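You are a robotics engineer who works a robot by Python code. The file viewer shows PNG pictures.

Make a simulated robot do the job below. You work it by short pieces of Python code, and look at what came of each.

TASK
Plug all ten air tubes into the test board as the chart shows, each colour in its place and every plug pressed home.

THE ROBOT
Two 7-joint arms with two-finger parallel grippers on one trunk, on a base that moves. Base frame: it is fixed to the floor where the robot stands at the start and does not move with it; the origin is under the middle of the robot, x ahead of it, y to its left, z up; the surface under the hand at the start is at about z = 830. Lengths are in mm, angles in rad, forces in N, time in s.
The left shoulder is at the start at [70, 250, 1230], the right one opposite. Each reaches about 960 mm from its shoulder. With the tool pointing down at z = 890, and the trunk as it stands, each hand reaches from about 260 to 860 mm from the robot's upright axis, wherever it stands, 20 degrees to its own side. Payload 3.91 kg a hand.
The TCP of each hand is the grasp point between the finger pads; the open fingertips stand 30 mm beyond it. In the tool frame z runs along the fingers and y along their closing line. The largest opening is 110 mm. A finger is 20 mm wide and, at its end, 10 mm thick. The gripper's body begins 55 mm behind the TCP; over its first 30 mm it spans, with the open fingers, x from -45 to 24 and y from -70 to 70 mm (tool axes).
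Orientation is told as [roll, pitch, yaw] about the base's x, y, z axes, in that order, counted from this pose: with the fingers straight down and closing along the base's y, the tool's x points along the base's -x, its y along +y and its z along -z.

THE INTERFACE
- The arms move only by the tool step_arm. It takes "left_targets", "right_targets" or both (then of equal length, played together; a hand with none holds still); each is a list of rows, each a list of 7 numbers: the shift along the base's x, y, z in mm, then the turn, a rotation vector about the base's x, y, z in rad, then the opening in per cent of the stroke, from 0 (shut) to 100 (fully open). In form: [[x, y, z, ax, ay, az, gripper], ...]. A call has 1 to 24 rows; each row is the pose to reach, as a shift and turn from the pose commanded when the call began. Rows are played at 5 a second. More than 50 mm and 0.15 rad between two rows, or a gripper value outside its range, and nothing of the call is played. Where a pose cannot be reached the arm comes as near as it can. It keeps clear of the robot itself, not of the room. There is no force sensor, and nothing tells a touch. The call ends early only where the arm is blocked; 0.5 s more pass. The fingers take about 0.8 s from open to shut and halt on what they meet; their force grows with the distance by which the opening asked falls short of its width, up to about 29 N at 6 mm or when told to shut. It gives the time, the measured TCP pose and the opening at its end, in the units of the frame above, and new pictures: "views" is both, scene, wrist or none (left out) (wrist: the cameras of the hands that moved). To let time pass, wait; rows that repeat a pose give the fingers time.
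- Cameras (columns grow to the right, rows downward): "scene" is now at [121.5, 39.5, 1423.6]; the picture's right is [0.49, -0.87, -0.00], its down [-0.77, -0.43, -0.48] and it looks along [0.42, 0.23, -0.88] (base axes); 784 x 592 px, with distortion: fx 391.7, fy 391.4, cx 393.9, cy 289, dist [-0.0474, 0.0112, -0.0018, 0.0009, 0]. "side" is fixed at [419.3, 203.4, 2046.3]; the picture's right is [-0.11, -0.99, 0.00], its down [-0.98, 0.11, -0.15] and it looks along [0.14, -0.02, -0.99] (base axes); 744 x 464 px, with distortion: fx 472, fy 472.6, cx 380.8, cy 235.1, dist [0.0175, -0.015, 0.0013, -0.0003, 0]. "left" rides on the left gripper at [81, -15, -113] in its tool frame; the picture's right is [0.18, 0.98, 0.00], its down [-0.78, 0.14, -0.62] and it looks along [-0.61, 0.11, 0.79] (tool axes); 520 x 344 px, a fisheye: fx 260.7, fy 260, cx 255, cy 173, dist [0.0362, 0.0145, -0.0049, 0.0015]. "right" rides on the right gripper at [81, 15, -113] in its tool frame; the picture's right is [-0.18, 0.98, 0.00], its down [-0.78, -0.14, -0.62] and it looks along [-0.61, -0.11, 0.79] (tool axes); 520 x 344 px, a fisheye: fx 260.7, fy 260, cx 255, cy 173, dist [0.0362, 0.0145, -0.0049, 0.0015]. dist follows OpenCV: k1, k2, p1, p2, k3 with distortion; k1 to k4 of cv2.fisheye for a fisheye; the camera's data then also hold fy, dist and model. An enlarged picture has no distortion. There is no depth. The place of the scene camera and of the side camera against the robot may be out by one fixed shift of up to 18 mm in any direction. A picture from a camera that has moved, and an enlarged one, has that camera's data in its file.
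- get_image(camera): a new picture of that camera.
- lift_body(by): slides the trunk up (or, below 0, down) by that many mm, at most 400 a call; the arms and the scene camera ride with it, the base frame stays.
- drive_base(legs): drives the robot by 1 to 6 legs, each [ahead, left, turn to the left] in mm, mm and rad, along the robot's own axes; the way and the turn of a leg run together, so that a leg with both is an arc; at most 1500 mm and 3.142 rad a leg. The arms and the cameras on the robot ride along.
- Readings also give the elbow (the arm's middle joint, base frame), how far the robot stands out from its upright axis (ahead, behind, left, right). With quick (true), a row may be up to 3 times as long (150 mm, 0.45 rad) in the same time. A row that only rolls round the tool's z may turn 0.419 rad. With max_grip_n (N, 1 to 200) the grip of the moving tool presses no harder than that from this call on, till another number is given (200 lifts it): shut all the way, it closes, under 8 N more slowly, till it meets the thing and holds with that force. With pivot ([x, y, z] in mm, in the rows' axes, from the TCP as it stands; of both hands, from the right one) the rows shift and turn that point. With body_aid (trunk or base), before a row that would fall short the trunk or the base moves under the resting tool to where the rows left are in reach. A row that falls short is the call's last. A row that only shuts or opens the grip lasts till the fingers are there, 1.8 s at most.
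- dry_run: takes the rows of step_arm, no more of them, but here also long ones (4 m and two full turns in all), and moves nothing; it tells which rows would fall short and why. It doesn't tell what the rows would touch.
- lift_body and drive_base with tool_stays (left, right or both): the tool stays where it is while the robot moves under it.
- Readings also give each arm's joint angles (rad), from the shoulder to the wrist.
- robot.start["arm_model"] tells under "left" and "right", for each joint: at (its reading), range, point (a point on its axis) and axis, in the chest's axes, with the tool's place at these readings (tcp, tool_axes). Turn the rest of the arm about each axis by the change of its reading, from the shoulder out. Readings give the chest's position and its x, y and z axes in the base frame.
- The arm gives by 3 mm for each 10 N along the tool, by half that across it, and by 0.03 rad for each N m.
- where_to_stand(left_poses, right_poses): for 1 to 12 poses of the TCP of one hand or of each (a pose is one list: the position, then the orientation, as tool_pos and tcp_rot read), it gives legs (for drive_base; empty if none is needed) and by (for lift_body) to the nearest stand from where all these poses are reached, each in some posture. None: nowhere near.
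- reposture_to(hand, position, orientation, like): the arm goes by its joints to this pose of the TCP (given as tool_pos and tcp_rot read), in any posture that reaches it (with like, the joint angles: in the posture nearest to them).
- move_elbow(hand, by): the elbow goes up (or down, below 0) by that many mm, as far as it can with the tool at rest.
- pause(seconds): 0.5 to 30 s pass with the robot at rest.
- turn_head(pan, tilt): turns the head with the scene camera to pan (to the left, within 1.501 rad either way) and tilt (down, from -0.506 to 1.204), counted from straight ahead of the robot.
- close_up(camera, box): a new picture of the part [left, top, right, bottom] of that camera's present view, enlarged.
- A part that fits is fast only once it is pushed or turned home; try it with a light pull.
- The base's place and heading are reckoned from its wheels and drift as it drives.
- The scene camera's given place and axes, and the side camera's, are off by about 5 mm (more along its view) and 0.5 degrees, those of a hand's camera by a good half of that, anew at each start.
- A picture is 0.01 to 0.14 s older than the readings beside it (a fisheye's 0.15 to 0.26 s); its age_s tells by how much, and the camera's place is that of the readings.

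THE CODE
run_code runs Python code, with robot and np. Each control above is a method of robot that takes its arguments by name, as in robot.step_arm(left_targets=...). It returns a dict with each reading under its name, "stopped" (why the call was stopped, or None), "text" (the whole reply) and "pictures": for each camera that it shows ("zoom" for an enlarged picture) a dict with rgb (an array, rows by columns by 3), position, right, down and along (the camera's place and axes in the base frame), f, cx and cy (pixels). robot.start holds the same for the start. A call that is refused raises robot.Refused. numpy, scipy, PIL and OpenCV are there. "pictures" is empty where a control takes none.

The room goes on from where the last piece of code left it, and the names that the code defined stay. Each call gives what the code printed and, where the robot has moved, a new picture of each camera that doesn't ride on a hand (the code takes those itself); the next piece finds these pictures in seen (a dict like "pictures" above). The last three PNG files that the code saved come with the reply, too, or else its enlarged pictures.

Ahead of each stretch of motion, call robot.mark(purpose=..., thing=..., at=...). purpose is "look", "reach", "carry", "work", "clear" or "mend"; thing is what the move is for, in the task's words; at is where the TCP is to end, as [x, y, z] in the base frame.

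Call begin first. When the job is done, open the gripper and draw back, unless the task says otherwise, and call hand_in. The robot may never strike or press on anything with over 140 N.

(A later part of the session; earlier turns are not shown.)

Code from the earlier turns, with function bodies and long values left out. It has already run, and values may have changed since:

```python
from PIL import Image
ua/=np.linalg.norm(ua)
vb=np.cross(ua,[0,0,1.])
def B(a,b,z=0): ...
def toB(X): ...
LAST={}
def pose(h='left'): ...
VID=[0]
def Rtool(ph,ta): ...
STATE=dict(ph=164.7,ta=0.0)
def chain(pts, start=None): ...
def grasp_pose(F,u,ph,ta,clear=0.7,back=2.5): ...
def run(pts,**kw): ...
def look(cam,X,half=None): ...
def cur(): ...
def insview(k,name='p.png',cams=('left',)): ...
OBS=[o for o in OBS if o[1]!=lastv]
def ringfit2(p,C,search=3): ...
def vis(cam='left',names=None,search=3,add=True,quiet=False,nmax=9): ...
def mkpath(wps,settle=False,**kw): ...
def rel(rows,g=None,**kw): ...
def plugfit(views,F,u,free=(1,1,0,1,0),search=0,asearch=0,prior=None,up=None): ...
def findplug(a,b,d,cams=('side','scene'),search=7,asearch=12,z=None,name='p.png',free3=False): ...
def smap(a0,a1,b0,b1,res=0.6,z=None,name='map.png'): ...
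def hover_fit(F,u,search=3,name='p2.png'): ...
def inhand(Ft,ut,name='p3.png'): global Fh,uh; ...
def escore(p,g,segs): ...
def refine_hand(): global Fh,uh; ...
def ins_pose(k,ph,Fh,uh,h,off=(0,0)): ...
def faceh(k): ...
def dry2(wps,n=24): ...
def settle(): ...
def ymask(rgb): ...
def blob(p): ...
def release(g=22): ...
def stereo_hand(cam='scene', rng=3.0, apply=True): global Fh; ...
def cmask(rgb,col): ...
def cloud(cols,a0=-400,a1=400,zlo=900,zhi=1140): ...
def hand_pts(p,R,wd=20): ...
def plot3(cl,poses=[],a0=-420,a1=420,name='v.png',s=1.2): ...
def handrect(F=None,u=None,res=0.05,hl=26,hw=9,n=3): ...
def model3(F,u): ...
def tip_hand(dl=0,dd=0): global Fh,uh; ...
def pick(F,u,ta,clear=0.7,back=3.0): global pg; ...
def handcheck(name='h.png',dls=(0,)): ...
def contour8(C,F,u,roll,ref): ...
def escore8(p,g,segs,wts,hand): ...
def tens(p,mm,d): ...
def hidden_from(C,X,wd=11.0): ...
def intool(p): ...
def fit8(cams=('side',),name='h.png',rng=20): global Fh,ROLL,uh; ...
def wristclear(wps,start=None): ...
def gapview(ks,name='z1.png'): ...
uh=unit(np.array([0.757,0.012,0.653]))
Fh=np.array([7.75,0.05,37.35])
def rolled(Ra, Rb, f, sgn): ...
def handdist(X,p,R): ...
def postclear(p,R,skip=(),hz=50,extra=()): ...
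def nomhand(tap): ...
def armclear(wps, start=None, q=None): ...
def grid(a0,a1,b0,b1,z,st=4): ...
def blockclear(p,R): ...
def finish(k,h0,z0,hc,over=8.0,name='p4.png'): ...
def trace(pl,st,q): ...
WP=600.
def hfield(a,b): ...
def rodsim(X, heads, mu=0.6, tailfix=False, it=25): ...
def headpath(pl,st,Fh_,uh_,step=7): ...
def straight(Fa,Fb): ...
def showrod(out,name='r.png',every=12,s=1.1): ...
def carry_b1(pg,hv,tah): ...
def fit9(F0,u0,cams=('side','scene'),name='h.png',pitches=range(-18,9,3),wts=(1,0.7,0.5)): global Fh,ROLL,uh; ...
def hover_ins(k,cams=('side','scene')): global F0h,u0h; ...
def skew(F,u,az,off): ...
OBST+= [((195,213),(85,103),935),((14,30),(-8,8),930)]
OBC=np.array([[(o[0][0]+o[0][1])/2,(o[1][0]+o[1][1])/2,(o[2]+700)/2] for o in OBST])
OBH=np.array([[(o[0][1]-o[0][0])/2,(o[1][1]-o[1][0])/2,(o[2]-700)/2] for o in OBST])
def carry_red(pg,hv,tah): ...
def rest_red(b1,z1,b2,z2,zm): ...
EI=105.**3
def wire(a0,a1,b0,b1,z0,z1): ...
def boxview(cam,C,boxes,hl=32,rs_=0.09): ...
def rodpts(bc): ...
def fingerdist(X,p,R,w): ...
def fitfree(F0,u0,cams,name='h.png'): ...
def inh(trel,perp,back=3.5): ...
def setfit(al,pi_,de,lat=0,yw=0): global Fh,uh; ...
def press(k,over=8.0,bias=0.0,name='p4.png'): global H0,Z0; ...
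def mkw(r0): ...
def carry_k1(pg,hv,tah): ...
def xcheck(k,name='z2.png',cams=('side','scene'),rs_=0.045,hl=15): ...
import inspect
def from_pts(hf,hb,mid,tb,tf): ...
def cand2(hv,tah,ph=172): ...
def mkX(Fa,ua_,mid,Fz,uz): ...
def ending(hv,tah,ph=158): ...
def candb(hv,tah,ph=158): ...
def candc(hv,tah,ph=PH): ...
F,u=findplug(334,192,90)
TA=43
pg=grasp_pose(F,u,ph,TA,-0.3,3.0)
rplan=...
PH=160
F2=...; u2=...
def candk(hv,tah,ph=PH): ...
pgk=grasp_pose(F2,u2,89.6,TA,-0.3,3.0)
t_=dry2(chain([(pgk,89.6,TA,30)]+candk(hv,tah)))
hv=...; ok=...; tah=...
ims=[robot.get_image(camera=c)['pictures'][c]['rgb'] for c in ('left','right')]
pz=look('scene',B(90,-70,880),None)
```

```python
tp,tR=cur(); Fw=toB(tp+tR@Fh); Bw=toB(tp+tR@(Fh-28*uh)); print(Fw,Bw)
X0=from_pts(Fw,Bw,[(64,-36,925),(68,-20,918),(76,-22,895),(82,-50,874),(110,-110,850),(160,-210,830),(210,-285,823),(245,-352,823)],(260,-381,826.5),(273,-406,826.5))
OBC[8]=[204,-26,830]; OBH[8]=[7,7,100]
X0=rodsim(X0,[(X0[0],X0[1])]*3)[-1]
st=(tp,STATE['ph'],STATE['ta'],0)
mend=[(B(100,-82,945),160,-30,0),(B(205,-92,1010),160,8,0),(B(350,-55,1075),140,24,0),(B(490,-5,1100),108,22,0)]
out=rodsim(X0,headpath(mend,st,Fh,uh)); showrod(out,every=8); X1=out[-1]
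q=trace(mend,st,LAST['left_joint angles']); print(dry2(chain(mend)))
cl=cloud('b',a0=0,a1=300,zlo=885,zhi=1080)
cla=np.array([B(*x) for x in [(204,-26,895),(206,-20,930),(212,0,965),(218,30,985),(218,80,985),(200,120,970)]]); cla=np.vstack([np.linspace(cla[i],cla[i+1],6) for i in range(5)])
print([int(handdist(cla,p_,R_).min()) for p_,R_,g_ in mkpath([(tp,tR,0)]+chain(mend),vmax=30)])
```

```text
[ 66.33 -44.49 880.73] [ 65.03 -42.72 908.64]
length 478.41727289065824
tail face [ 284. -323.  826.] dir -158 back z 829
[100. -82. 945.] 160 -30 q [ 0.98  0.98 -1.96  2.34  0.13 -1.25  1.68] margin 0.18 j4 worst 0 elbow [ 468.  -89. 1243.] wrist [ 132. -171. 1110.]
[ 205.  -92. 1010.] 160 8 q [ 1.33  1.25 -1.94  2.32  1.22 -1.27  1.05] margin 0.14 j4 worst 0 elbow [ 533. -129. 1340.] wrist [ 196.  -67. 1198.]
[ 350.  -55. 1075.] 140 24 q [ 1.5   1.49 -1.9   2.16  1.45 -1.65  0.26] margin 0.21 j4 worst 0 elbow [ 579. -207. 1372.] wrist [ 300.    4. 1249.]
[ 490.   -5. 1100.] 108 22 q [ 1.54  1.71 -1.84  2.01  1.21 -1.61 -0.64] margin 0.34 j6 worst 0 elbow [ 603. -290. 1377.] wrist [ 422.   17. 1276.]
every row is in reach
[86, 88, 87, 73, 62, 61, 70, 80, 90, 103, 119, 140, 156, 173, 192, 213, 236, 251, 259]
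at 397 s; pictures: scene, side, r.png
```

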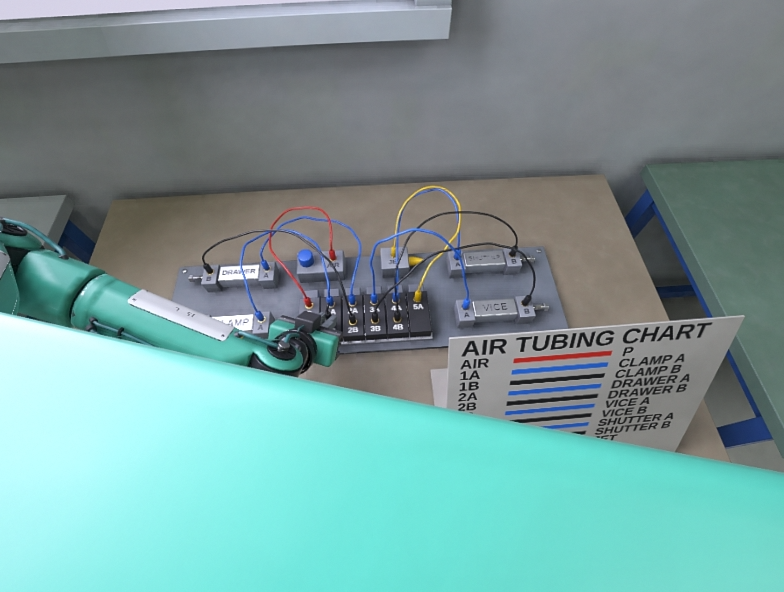

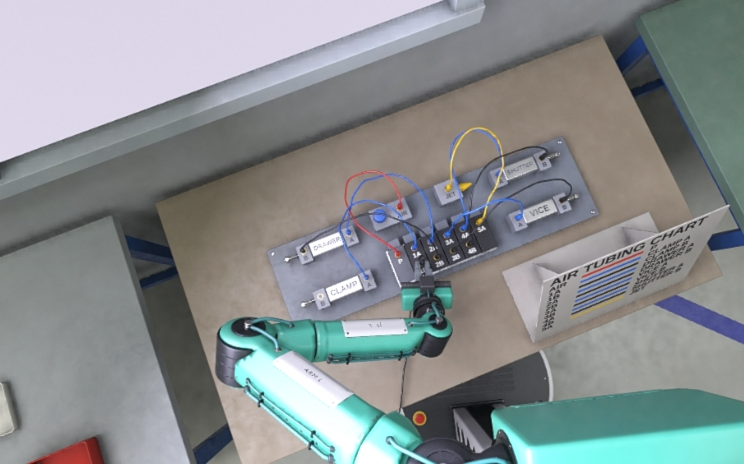

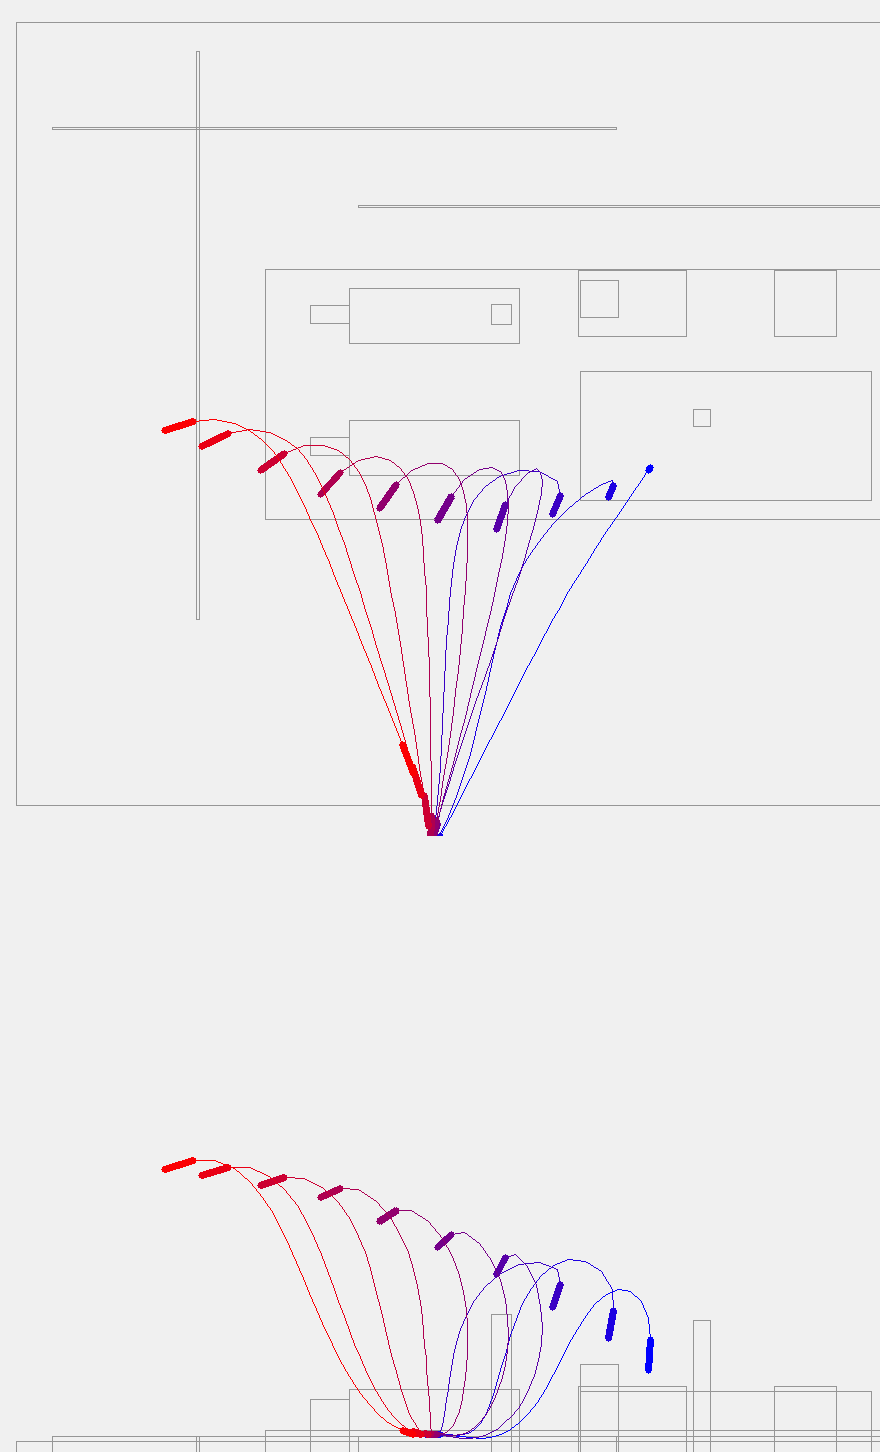

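```python
mend=[(B(100,-82,946),160,-26,0),(B(205,-92,1018),160,16,0),(B(350,-55,1080),140,26,0),(B(535,10,1120),104,22,0)]
t_=dry2(chain(mend)); print(t_)
if 'every row' in t_:
    robot.mark(purpose='mend',thing="black tube's tail, back from over the table's edge",at=list(map(float,mend[-1][0])))
    ok=run(mend,vmax=28); settle()
    smap(0,660,-420,140,0.6,name='p.png')
    Image.fromarray(robot.get_image(camera='left')['pictures']['left']['rgb']).resize((1040,688)).save('p2.png')
```

```text
every row is in reach
err [1.01 0.89 0.1 ] [-7.06  2.42  4.17]
t 402.1 left [433.1, 556.2, 1120.1] [-0.006, 0.379, -1.058] w 11.8 q [1.536, 1.752, -1.766, 1.934, 1.21, -1.607, -0.841] elbow [107.8, 545.9, 1377.4] chest [93.4, -104.3, 1379.7]
at 403 s; pictures: scene, side, p.png, p2.png
```

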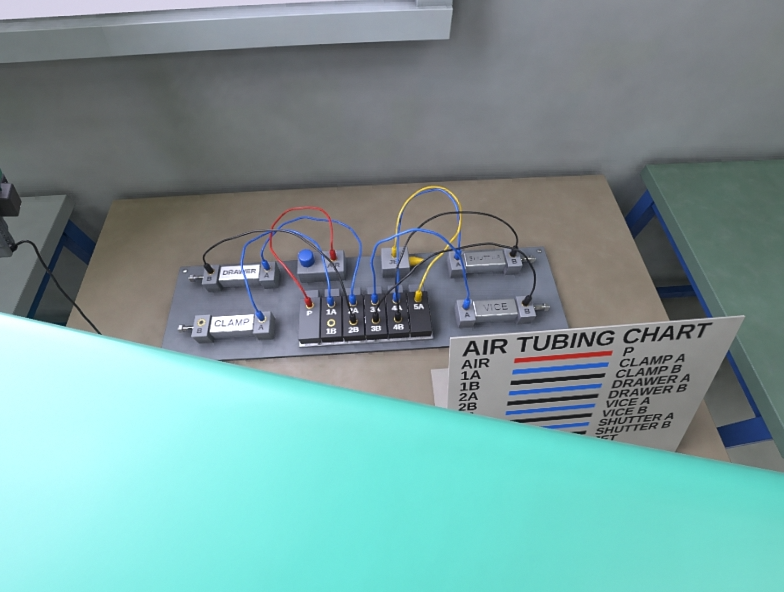

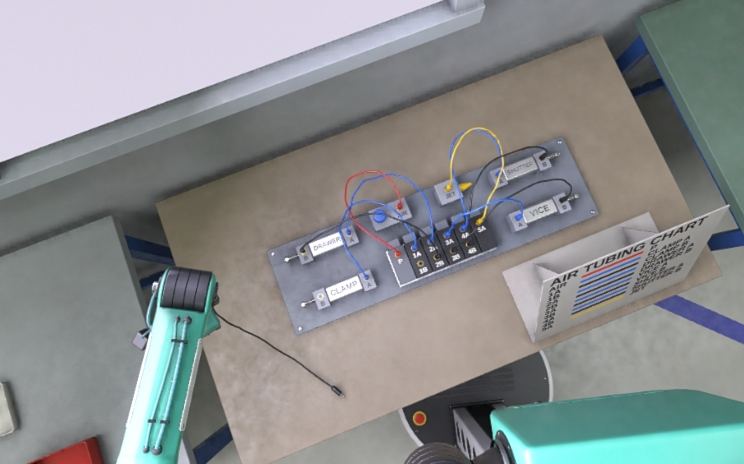

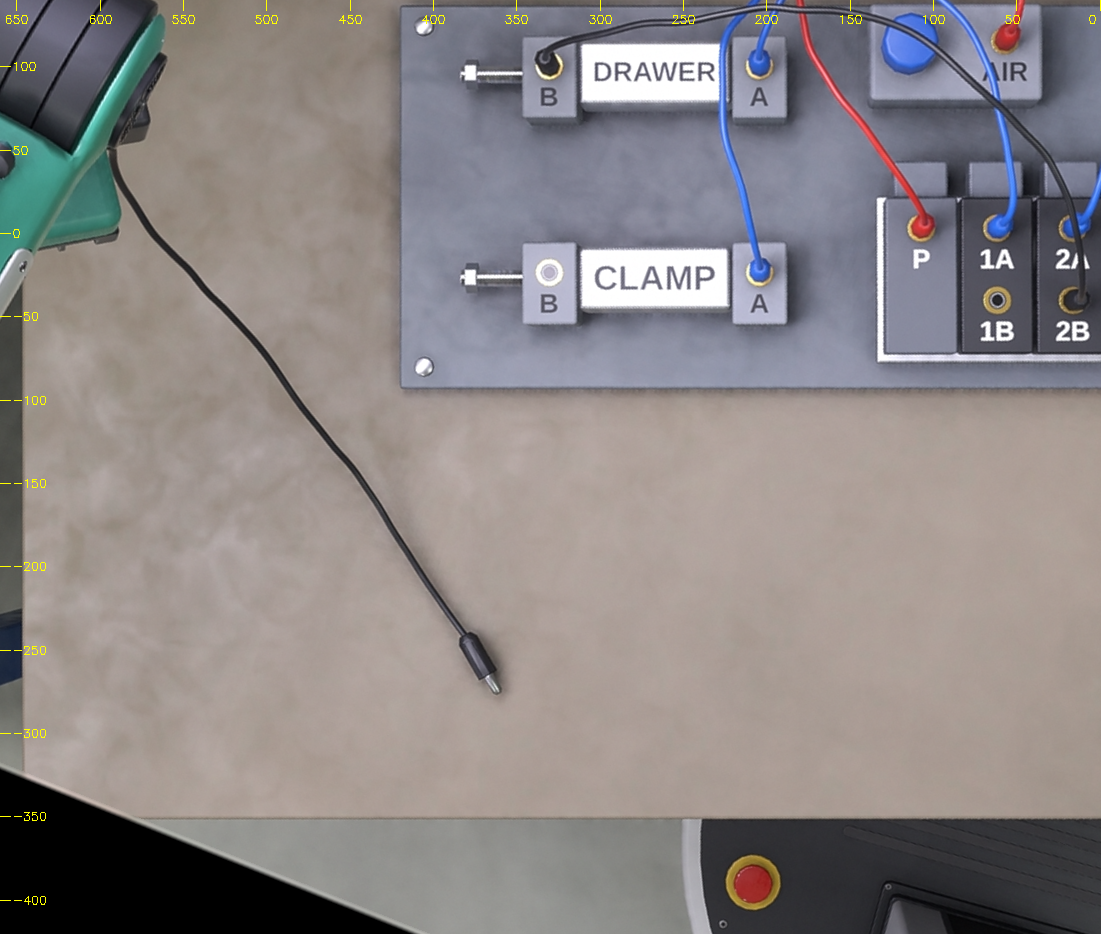

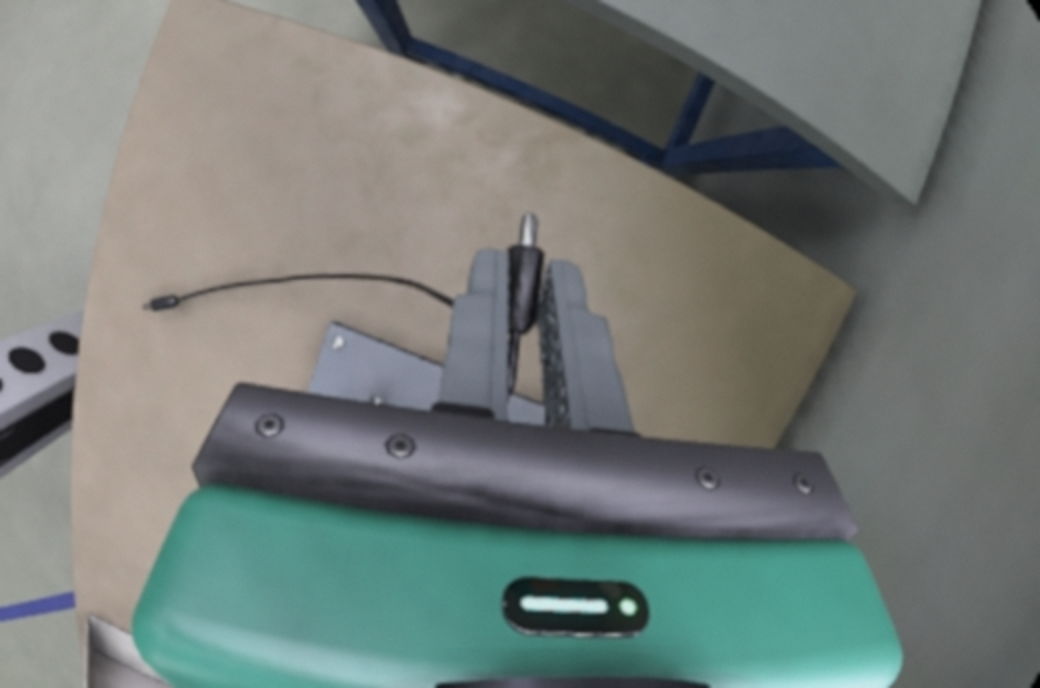

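```python
Ft_,ut_=findplug(368,-265,208,cams=('side',),free3=True)
tp,tR=cur(); Fw=toB(tp+tR@Fh); Bw=toB(tp+tR@(Fh-28*uh)); print(Fw,Bw,Fh,uh)
X0=from_pts(Fw,Bw,[(505,14,1095),(490,0,1060),(470,-50,970),(445,-110,895),(415,-175,850)],toB(Ft_-28*ut_),toB(Ft_))
X0=rodsim(X0,[(X0[0],X0[1])]*5)[-1]
st=(tp,STATE['ph'],STATE['ta'],0); PH=85
hv,tah=ins_pose('CLB',PH,Fh,uh,17); print(toB(hv),tah,postclear(hv,Rtool(PH,tah)),blockclear(hv-[0,0,17],Rtool(PH,tah)))
def candm(hv,tah,ph=PH): return [(B(470,5,1035),94,-5,0),(B(390,-12,962),88,-38,0),(hv+[0,0,16]+8*ua,ph,tah,0),(hv,ph,tah,0)]
cand=candm(hv,tah); out=rodsim(X0,headpath(cand,st,Fh,uh)); showrod(out,every=5); X1=out[-1]
q=trace(cand,st,LAST['left_joint angles']); print(dry2(chain(cand)))
```

```text
plug [ 366.89 -265.08  827.71] above table 7.2 dir -149.0 pitch 2.5 score 0.66
[ 555.77    6.15 1086.64] [ 529.72   12.23 1094.92] [ 6.99  0.22 38.73] [0.78 0.02 0.63]
length 431.8687536917042
[351.74 -24.22 913.31] -50.98365606627059 [(82, 'DRB', 0), (112, 'CLA', 2), (147, 'DRA', 2)] [(3.2, 'clamp'), (19.3, 'clrod'), (67.7, 'drawer')]
tail face [ 372. -266.  826.] dir -179 back z 826
[ 470.    5. 1035.] 94 -5 q [ 1.51  1.76 -1.95  1.89  1.52 -1.11 -1.11] margin 0.46 j6 worst 0 elbow [ 607. -311. 1377.] wrist [ 487.    4. 1224.]
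[390. -12. 962.] 88 -38 q [ 1.42  1.61 -2.2   1.71  2.39 -0.78 -1.88] margin 0.37 j3 worst 0 elbow [ 596. -258. 1370.] wrist [ 507.   -8. 1112.]
[360. -24. 929.] 85 -51 q [ 1.19  1.48 -2.15  1.6   2.85 -0.84 -2.32] margin 0.01 j5 worst 0 elbow [ 580. -213. 1351.] wrist [ 507.  -11. 1049.]
[352. -24. 913.] 85 -51 q [ 1.11  1.44 -2.1   1.57  2.86 -0.81 -2.35] margin 0.00 j5 worst 4 elbow [ 575. -202. 1342.] wrist [ 499.  -11. 1033.]
every row is in reach
at 403 s; pictures: scene, side, p.png, r.png
```

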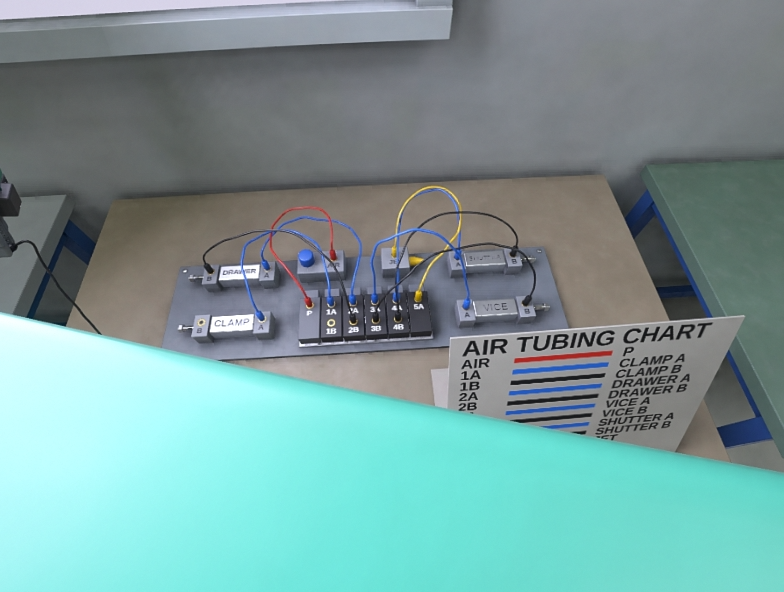

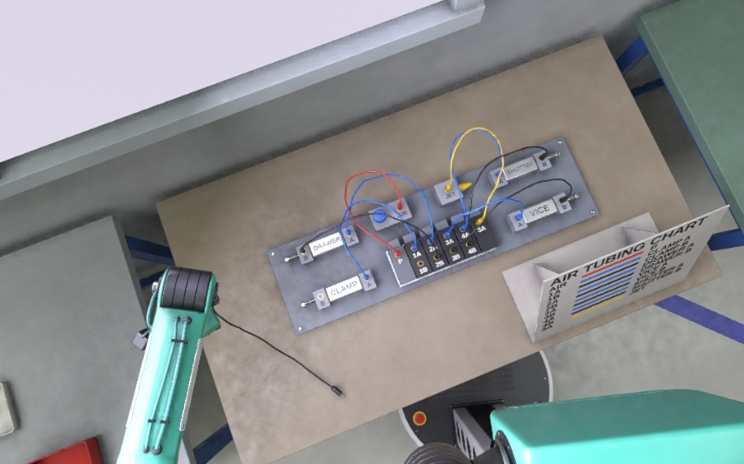

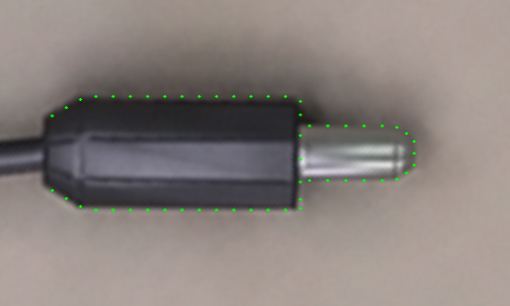

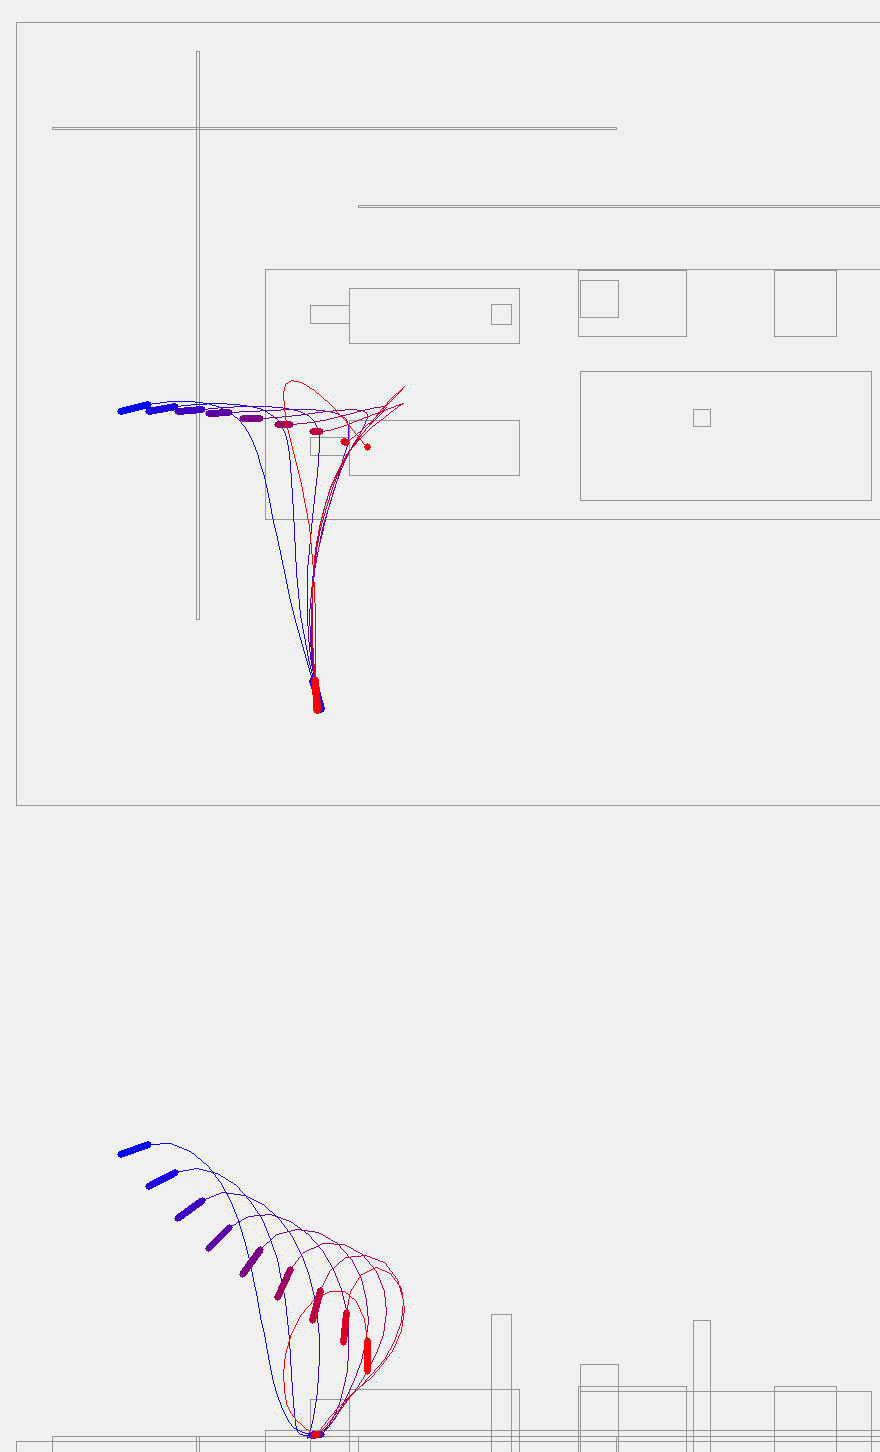

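```python
PH=180; hv,tah=ins_pose('1B',PH,Fh,uh,17); print(toB(hv),tah,postclear(hv-[0,0,17],Rtool(PH,tah)))
def candm(hv,tah,ph=PH): return [(B(420,-60,1090),145,26,0),(B(280,-115,1020),182,24,0),(B(160,-115,960),188,0,0),(hv+[0,0,12]-18*vb+22*ua,ph+2,tah+10,0),(hv,ph,tah,0)]
cand=candm(hv,tah); q=trace(cand,st,LAST['left_joint angles']); print(dry2(chain(cand)))
path=mkpath([(st[0],Rtool(st[1],st[2]),0)]+chain(cand,start=st),vmax=7,wmax=0.04,ease=(1,1)); ims=[]
for EI in (105.**3,75.**3):
    out=rodsim(X0,headpath(cand,st,Fh,uh)); showrod(out,every=8,name='t.png',s=0.9); ims.append(np.array(Image.open('t.png')))
    print([int(handdist(np.array([B(*x) for x in np.vstack([np.linspace(X[i],X[i+1],4) for i in range(3,20)])]),p_,R_).min()) for (p_,R_,g_),X in list(zip(path,out))[::4]])
EI=105.**3; Image.fromarray(np.hstack(ims)).save('r.png')
print([int(handdist(cla,p_,R_).min()) for p_,R_,g_ in path[::5]])
```

```text
[ 65.6  -67.69 911.36] -50.98365606627059 [(15, '2B', 2), (32, '1A', 2), (37, '2A', 2)]
[ 420.  -60. 1090.] 145 26 q [ 1.44  1.63 -1.8   2.09  1.46 -1.71  0.13] margin 0.29 j6 worst 0 elbow [ 597. -262. 1377.] wrist [ 372.    8. 1261.]
[ 280. -115. 1020.] 182 24 q [ 1.32  1.45 -1.91  2.21  1.56 -1.33  1.03] margin 0.30 j4 worst 0 elbow [ 574. -197. 1358.] wrist [ 283.  -38. 1194.]
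[ 160. -115.  960.] 188 0 q [ 1.16  1.11 -1.96  2.33  0.88 -1.2   1.8 ] margin 0.18 j4 worst 0 elbow [ 500.  -99. 1297.] wrist [ 160. -115. 1150.]
[ 88. -86. 923.] 182 -41 q [ 0.96  0.74 -2.07  2.25 -0.01 -1.65  2.17] margin 0.16 j4 worst 0 elbow [ 394.  -56. 1198.] wrist [  83. -210. 1067.]
[ 66. -68. 911.] 180 -51 q [ 0.93  0.66 -2.1   2.14 -0.17 -1.71  2.19] margin 0.29 j6 worst 0 elbow [ 365.  -53. 1178.] wrist [  66. -215. 1031.]
every row is in reach
tail face [ 377. -264.  826.] dir 167 back z 826
[42, 42, 42, 42, 42, 42, 42, 42, 41, 41, 40, 40, 40, 40, 40, 40, 39, 38, 37, 36, 34, 30]
tail face [ 370. -265.  826.] dir -168 back z 826
[42, 42, 42, 42, 42, 42, 42, 42, 42, 42, 42, 42, 42, 41, 41, 39, 38, 34, 35, 33, 29, 24]
[300, 273, 248, 225, 203, 179, 158, 139, 123, 109, 97, 91, 89, 84, 81, 86, 98, 111]
at 403 s; pictures: scene, side, t.png, r.png
```

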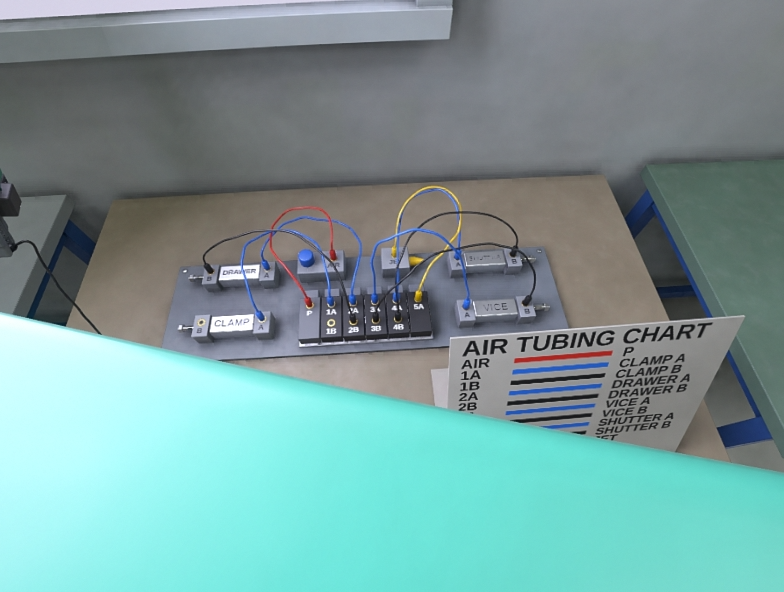

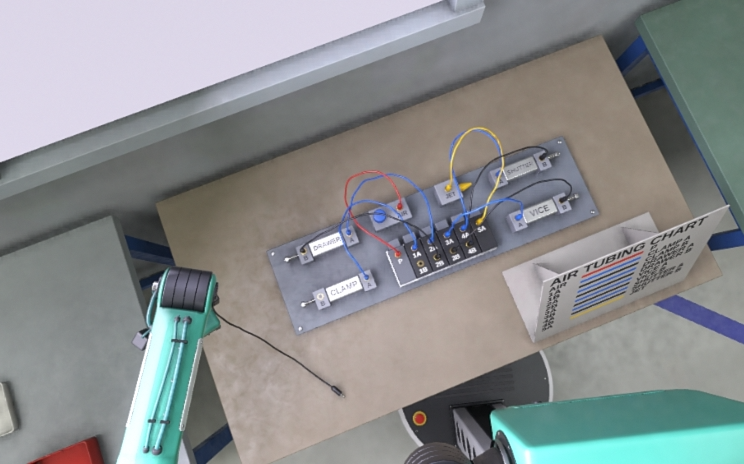

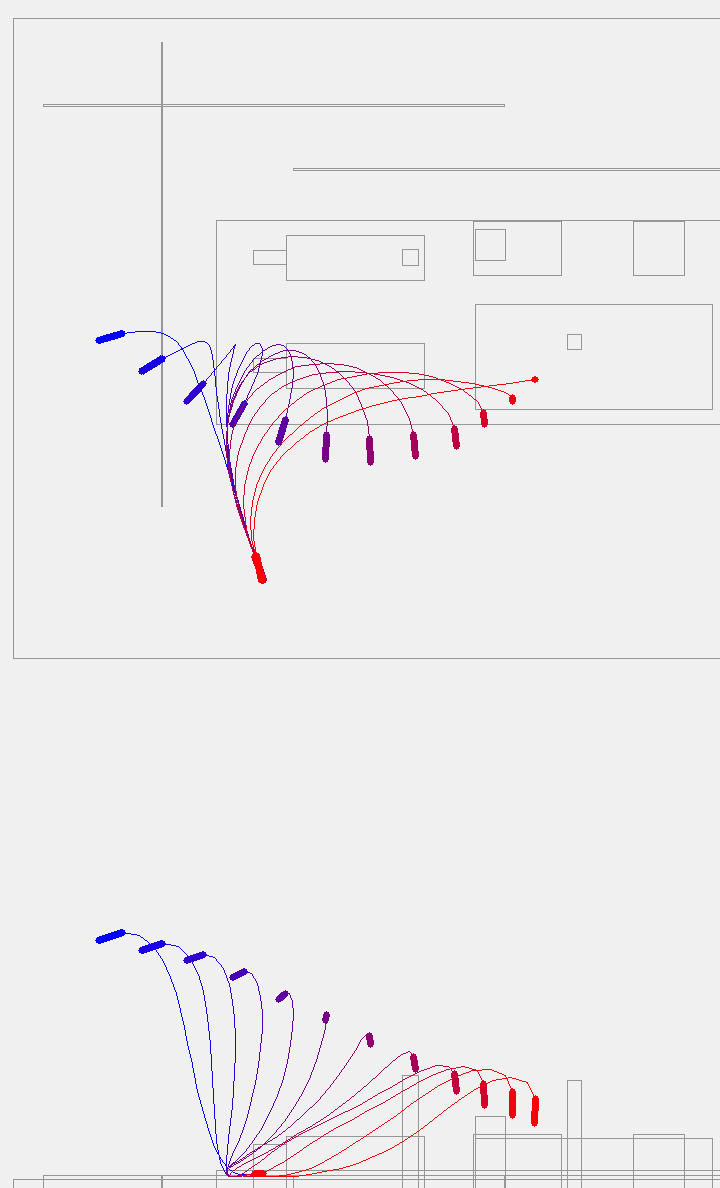

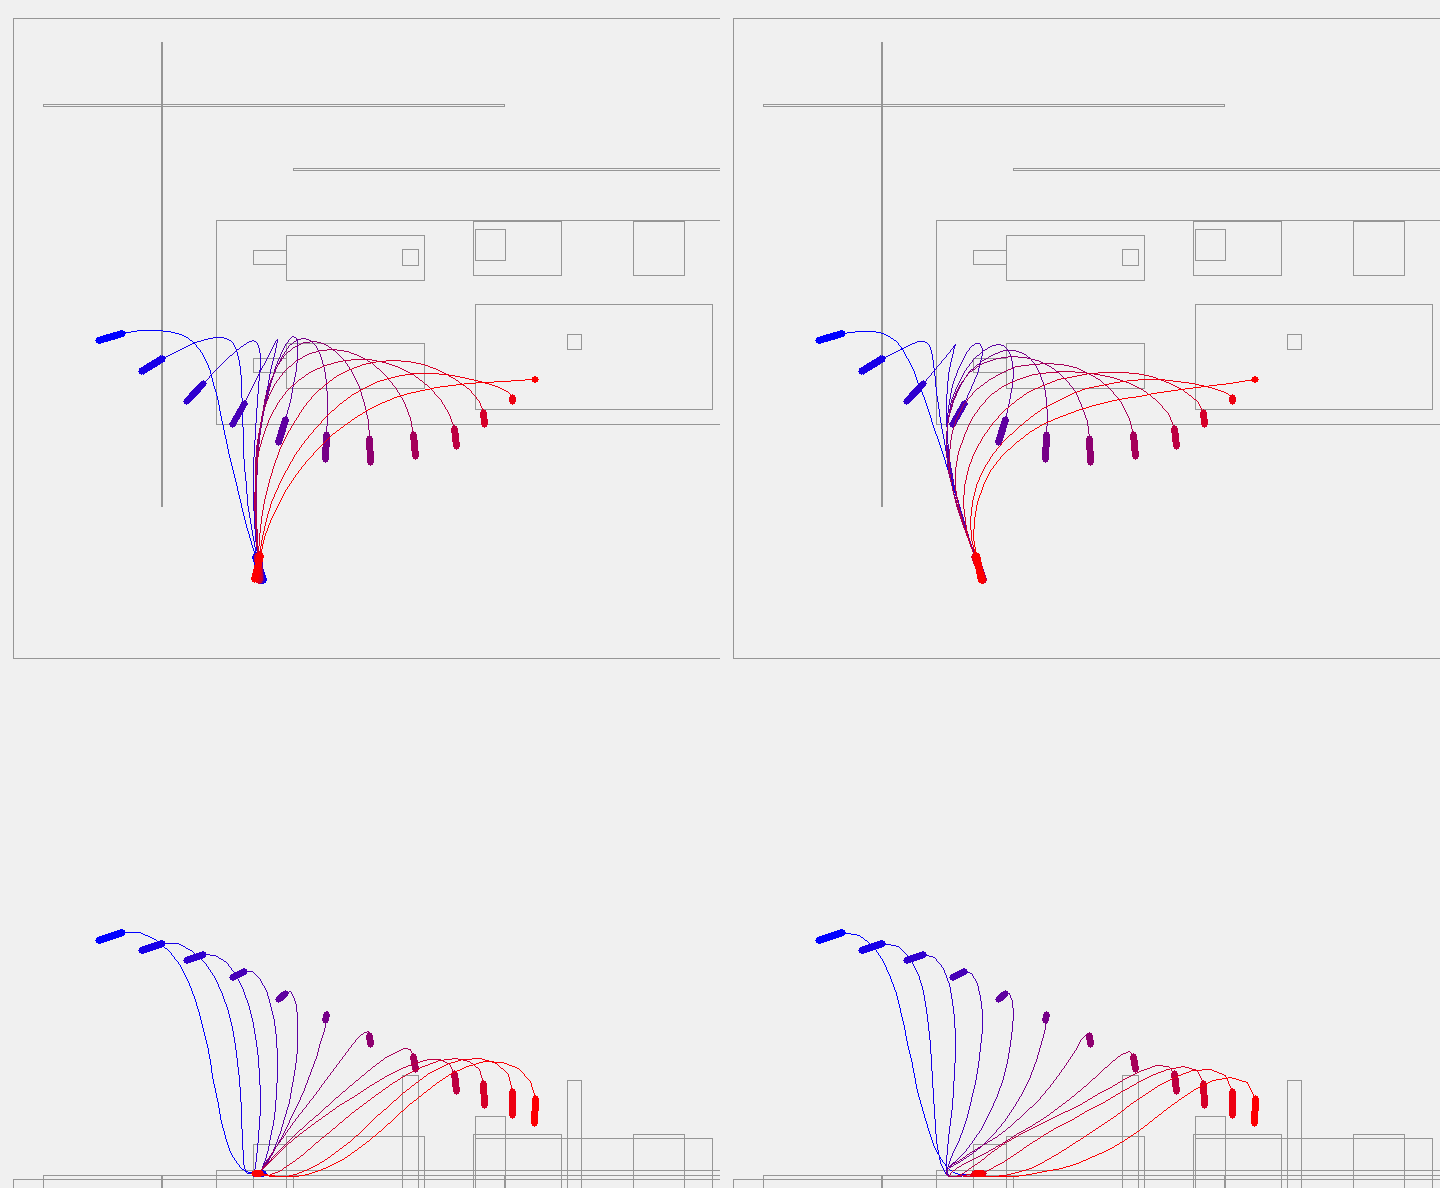

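```python
def candm(hv,tah,ph=PH): return [(B(420,-68,1092),145,26,0),(B(280,-120,1020),182,24,0),(B(160,-117,958),188,0,0),(hv+[0,0,12]-18*vb+22*ua,ph+2,tah+10,0),(hv,ph,tah,0)]
plan=candm(hv,tah); t_=dry2(chain(plan)); print(t_)
if 'every row' in t_:
    robot.mark(purpose='carry',thing='black plug to valve port 1B',at=list(map(float,hv)))
    ok=run(plan,vmax=28)
    if ok: settle(); hover_ins('1B'); xcheck('1B')
    smap(-100,560,-380,140,0.6,name='p.png')
```

```text
every row is in reach
err [ 1.44 -0.43 -1.96] [ 1.44 -2.89 -0.74]
t 409.2 left [482.2, 81.6, 909.4] [0.001, -0.893, 0.265] w 11.8 q [0.979, 0.623, -2.171, 2.142, -0.145, -1.738, 2.244] elbow [434.2, 365.3, 1187.5] chest [94.2, -106.2, 1380.0]
left rings ['1B', 'CLB'] rms 0.59 visual-reading [-3.21 -0.36  0.44] [-8.22 -2.2   3.05]
-12 along -0.2 roll 22 hand 0.489 depth -1.5 [0.46 0.51] total 1.050
-9 along 0.5 roll 16 hand 0.530 depth 2.0 [0.47 0.49] total 1.100
-6 along -0.1 roll 18 hand 0.553 depth 1.5 [0.5 0.5] total 1.153
-3 along 0.0 roll -4 hand 0.572 depth 2.0 [0.55 0.5 ] total 1.201
0 along -0.1 roll -4 hand 0.601 depth 3.0 [0.6  0.47] total 1.239
3 along -0.1 roll -4 hand 0.606 depth 3.0 [0.63 0.49] total 1.279
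6 along 0.1 roll -5 hand 0.573 depth 3.0 [0.55 0.5 ] total 1.196
[(np.float64(1.27), 1.9, 2.8), (np.float64(1.269), 2.0, 2.8), (np.float64(1.269), 1.9, 2.7)]
along 0.15 pitch 1.9 roll -5 lat -0.26 yaw 0.1 depth 2.75 corner behind face 4.0
tip-socket (a,b,z) [-0.65  1.47  2.74] face h 15.03 tilt [33.17  5.57]
at 410 s; pictures: scene, side, h.png, z2.png, p.png
```

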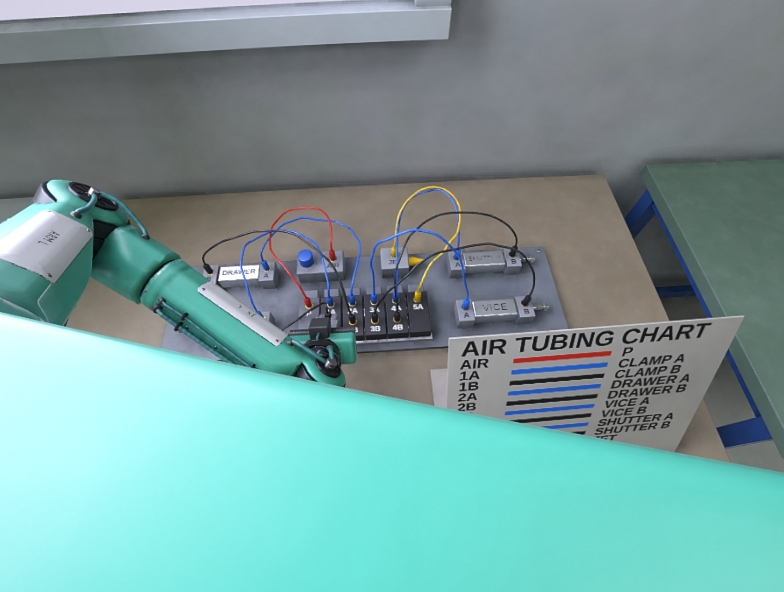

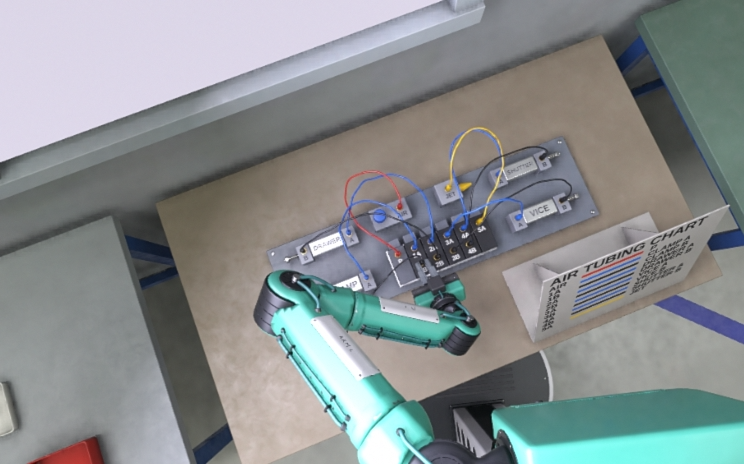

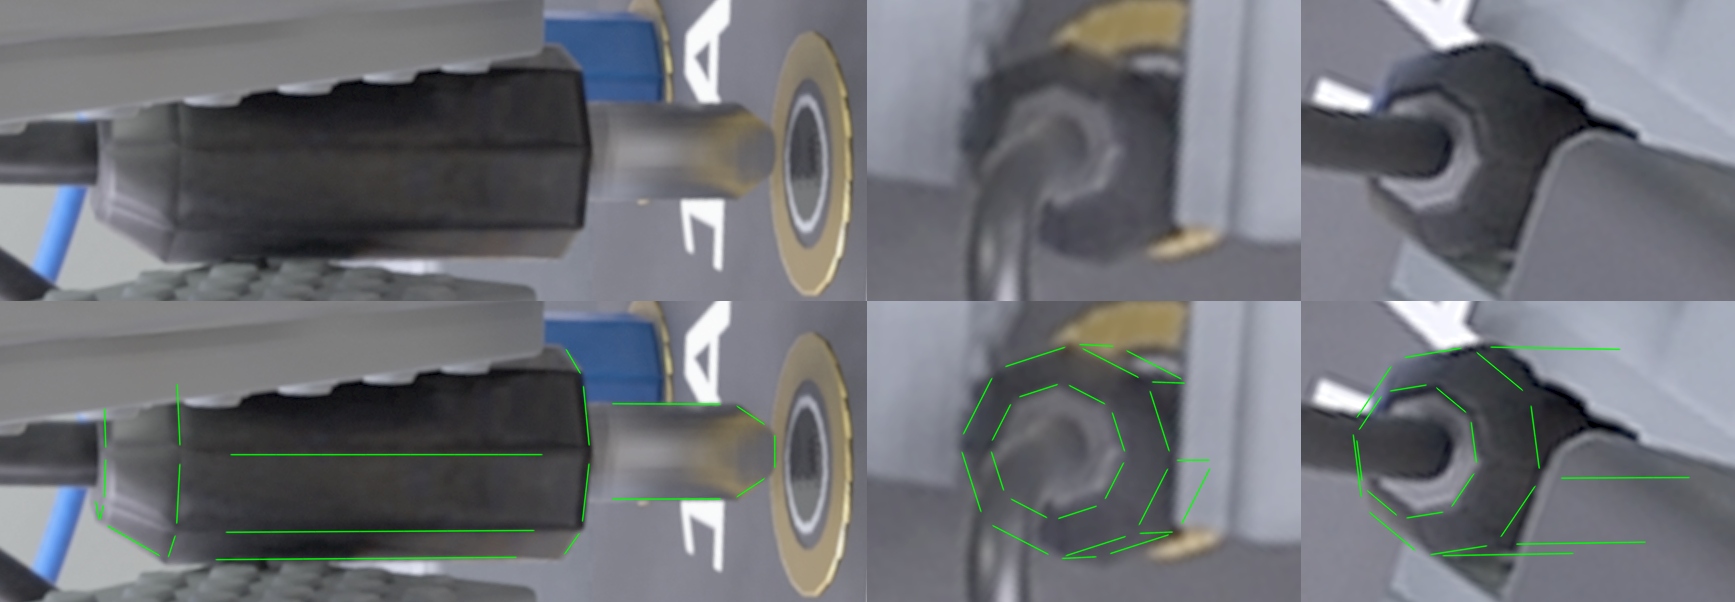

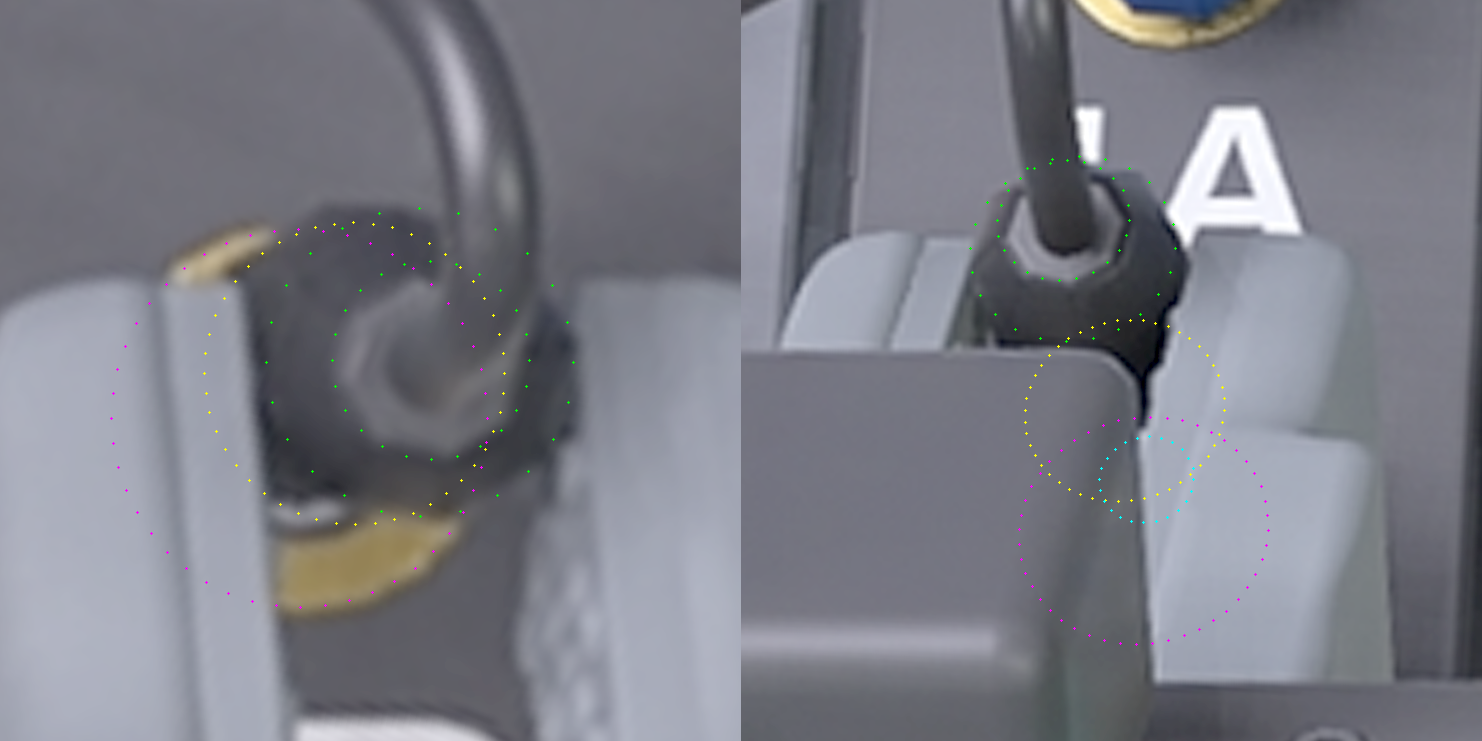

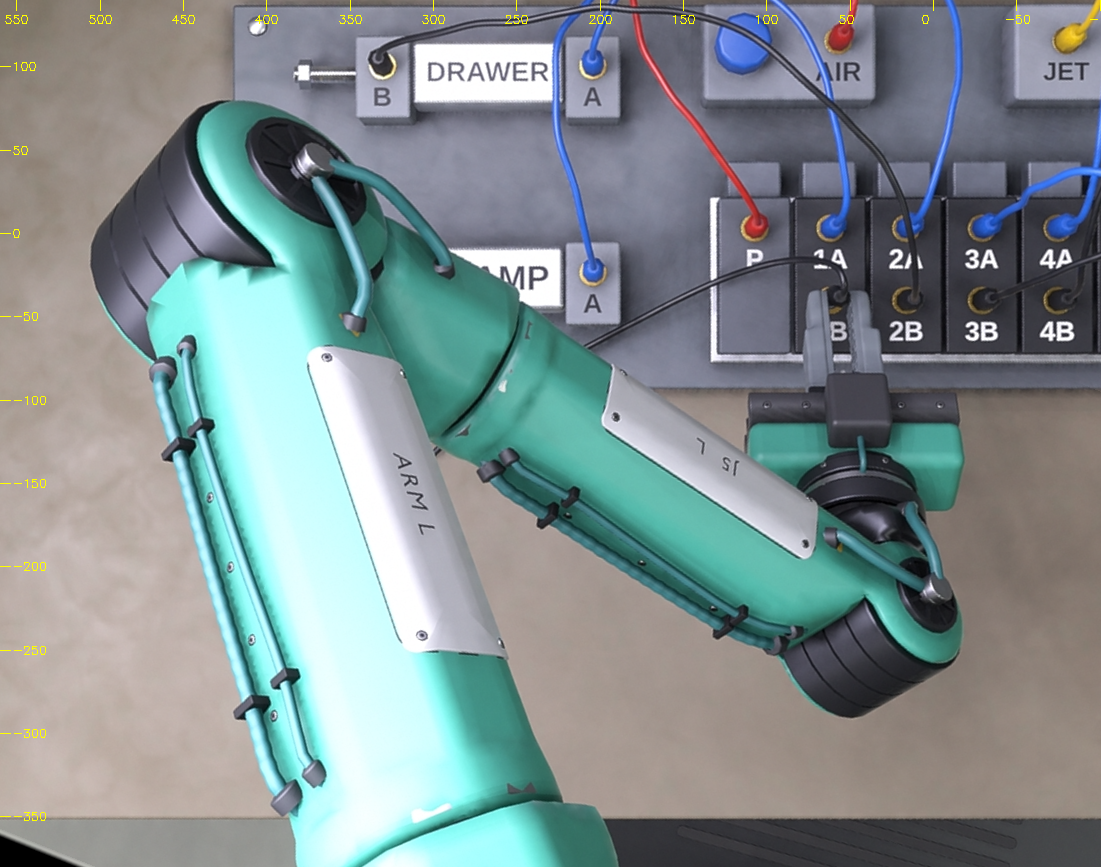

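```python
print(toB(pose()[0]),toB(cur()[0]),toB(hv),F0h,u0h)
```

```text
[ 64.89 -66.71 909.4 ] [ 65.39 -69.9  909.84] [ 65.6  -67.69 911.36] [ 6.99  0.22 38.73] [0.78 0.02 0.63]
at 410 s; pictures: none, as the robot has not moved
```

```python
OBS[:]=[o for o in OBS if not (o[0]=='left' and o[5]=='CLB' and o[1]=='v%dleft'%(VID[0]-1))]
vis(names=['1B'],add=False); x=fit9(F0h,u0h,('side','scene'),pitches=range(-3,10,2)); insview('1B'); xcheck('1B')
```

```text
left rings ['1B'] rms 0.05 visual-reading [-0.68  0.43 -0.31] [-2.6  -0.35  0.57]
-3 along 0.0 roll -4 hand 0.571 depth -0.5 [0.5 0.5] total 1.167
-1 along -0.1 roll -4 hand 0.590 depth 0.0 [0.53 0.48] total 1.203
1 along -0.1 roll -4 hand 0.604 depth 0.5 [0.57 0.46] total 1.234
3 along -0.1 roll -4 hand 0.604 depth 0.5 [0.59 0.48] total 1.256
5 along 0.0 roll -4 hand 0.586 depth 0.5 [0.58 0.48] total 1.233
7 along 0.2 roll 39 hand 0.558 depth 0.0 [0.5  0.46] total 1.138
9 along -0.1 roll 40 hand 0.550 depth -0.5 [0.5  0.43] total 1.115
[(np.float64(1.266), 2.9, 0.4), (np.float64(1.266), 3.0, 0.5), (np.float64(1.265), 2.7, 0.4)]
along -0.05 pitch 2.9 roll -4 lat -0.40 yaw 0.6 depth 0.38 corner behind face 3.6
tip-socket (a,b,z) [-0.56  2.3   2.5 ] face h 14.78 tilt [47.36 23.74]
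at 410 s; pictures: h.png, p.png, z2.png
```

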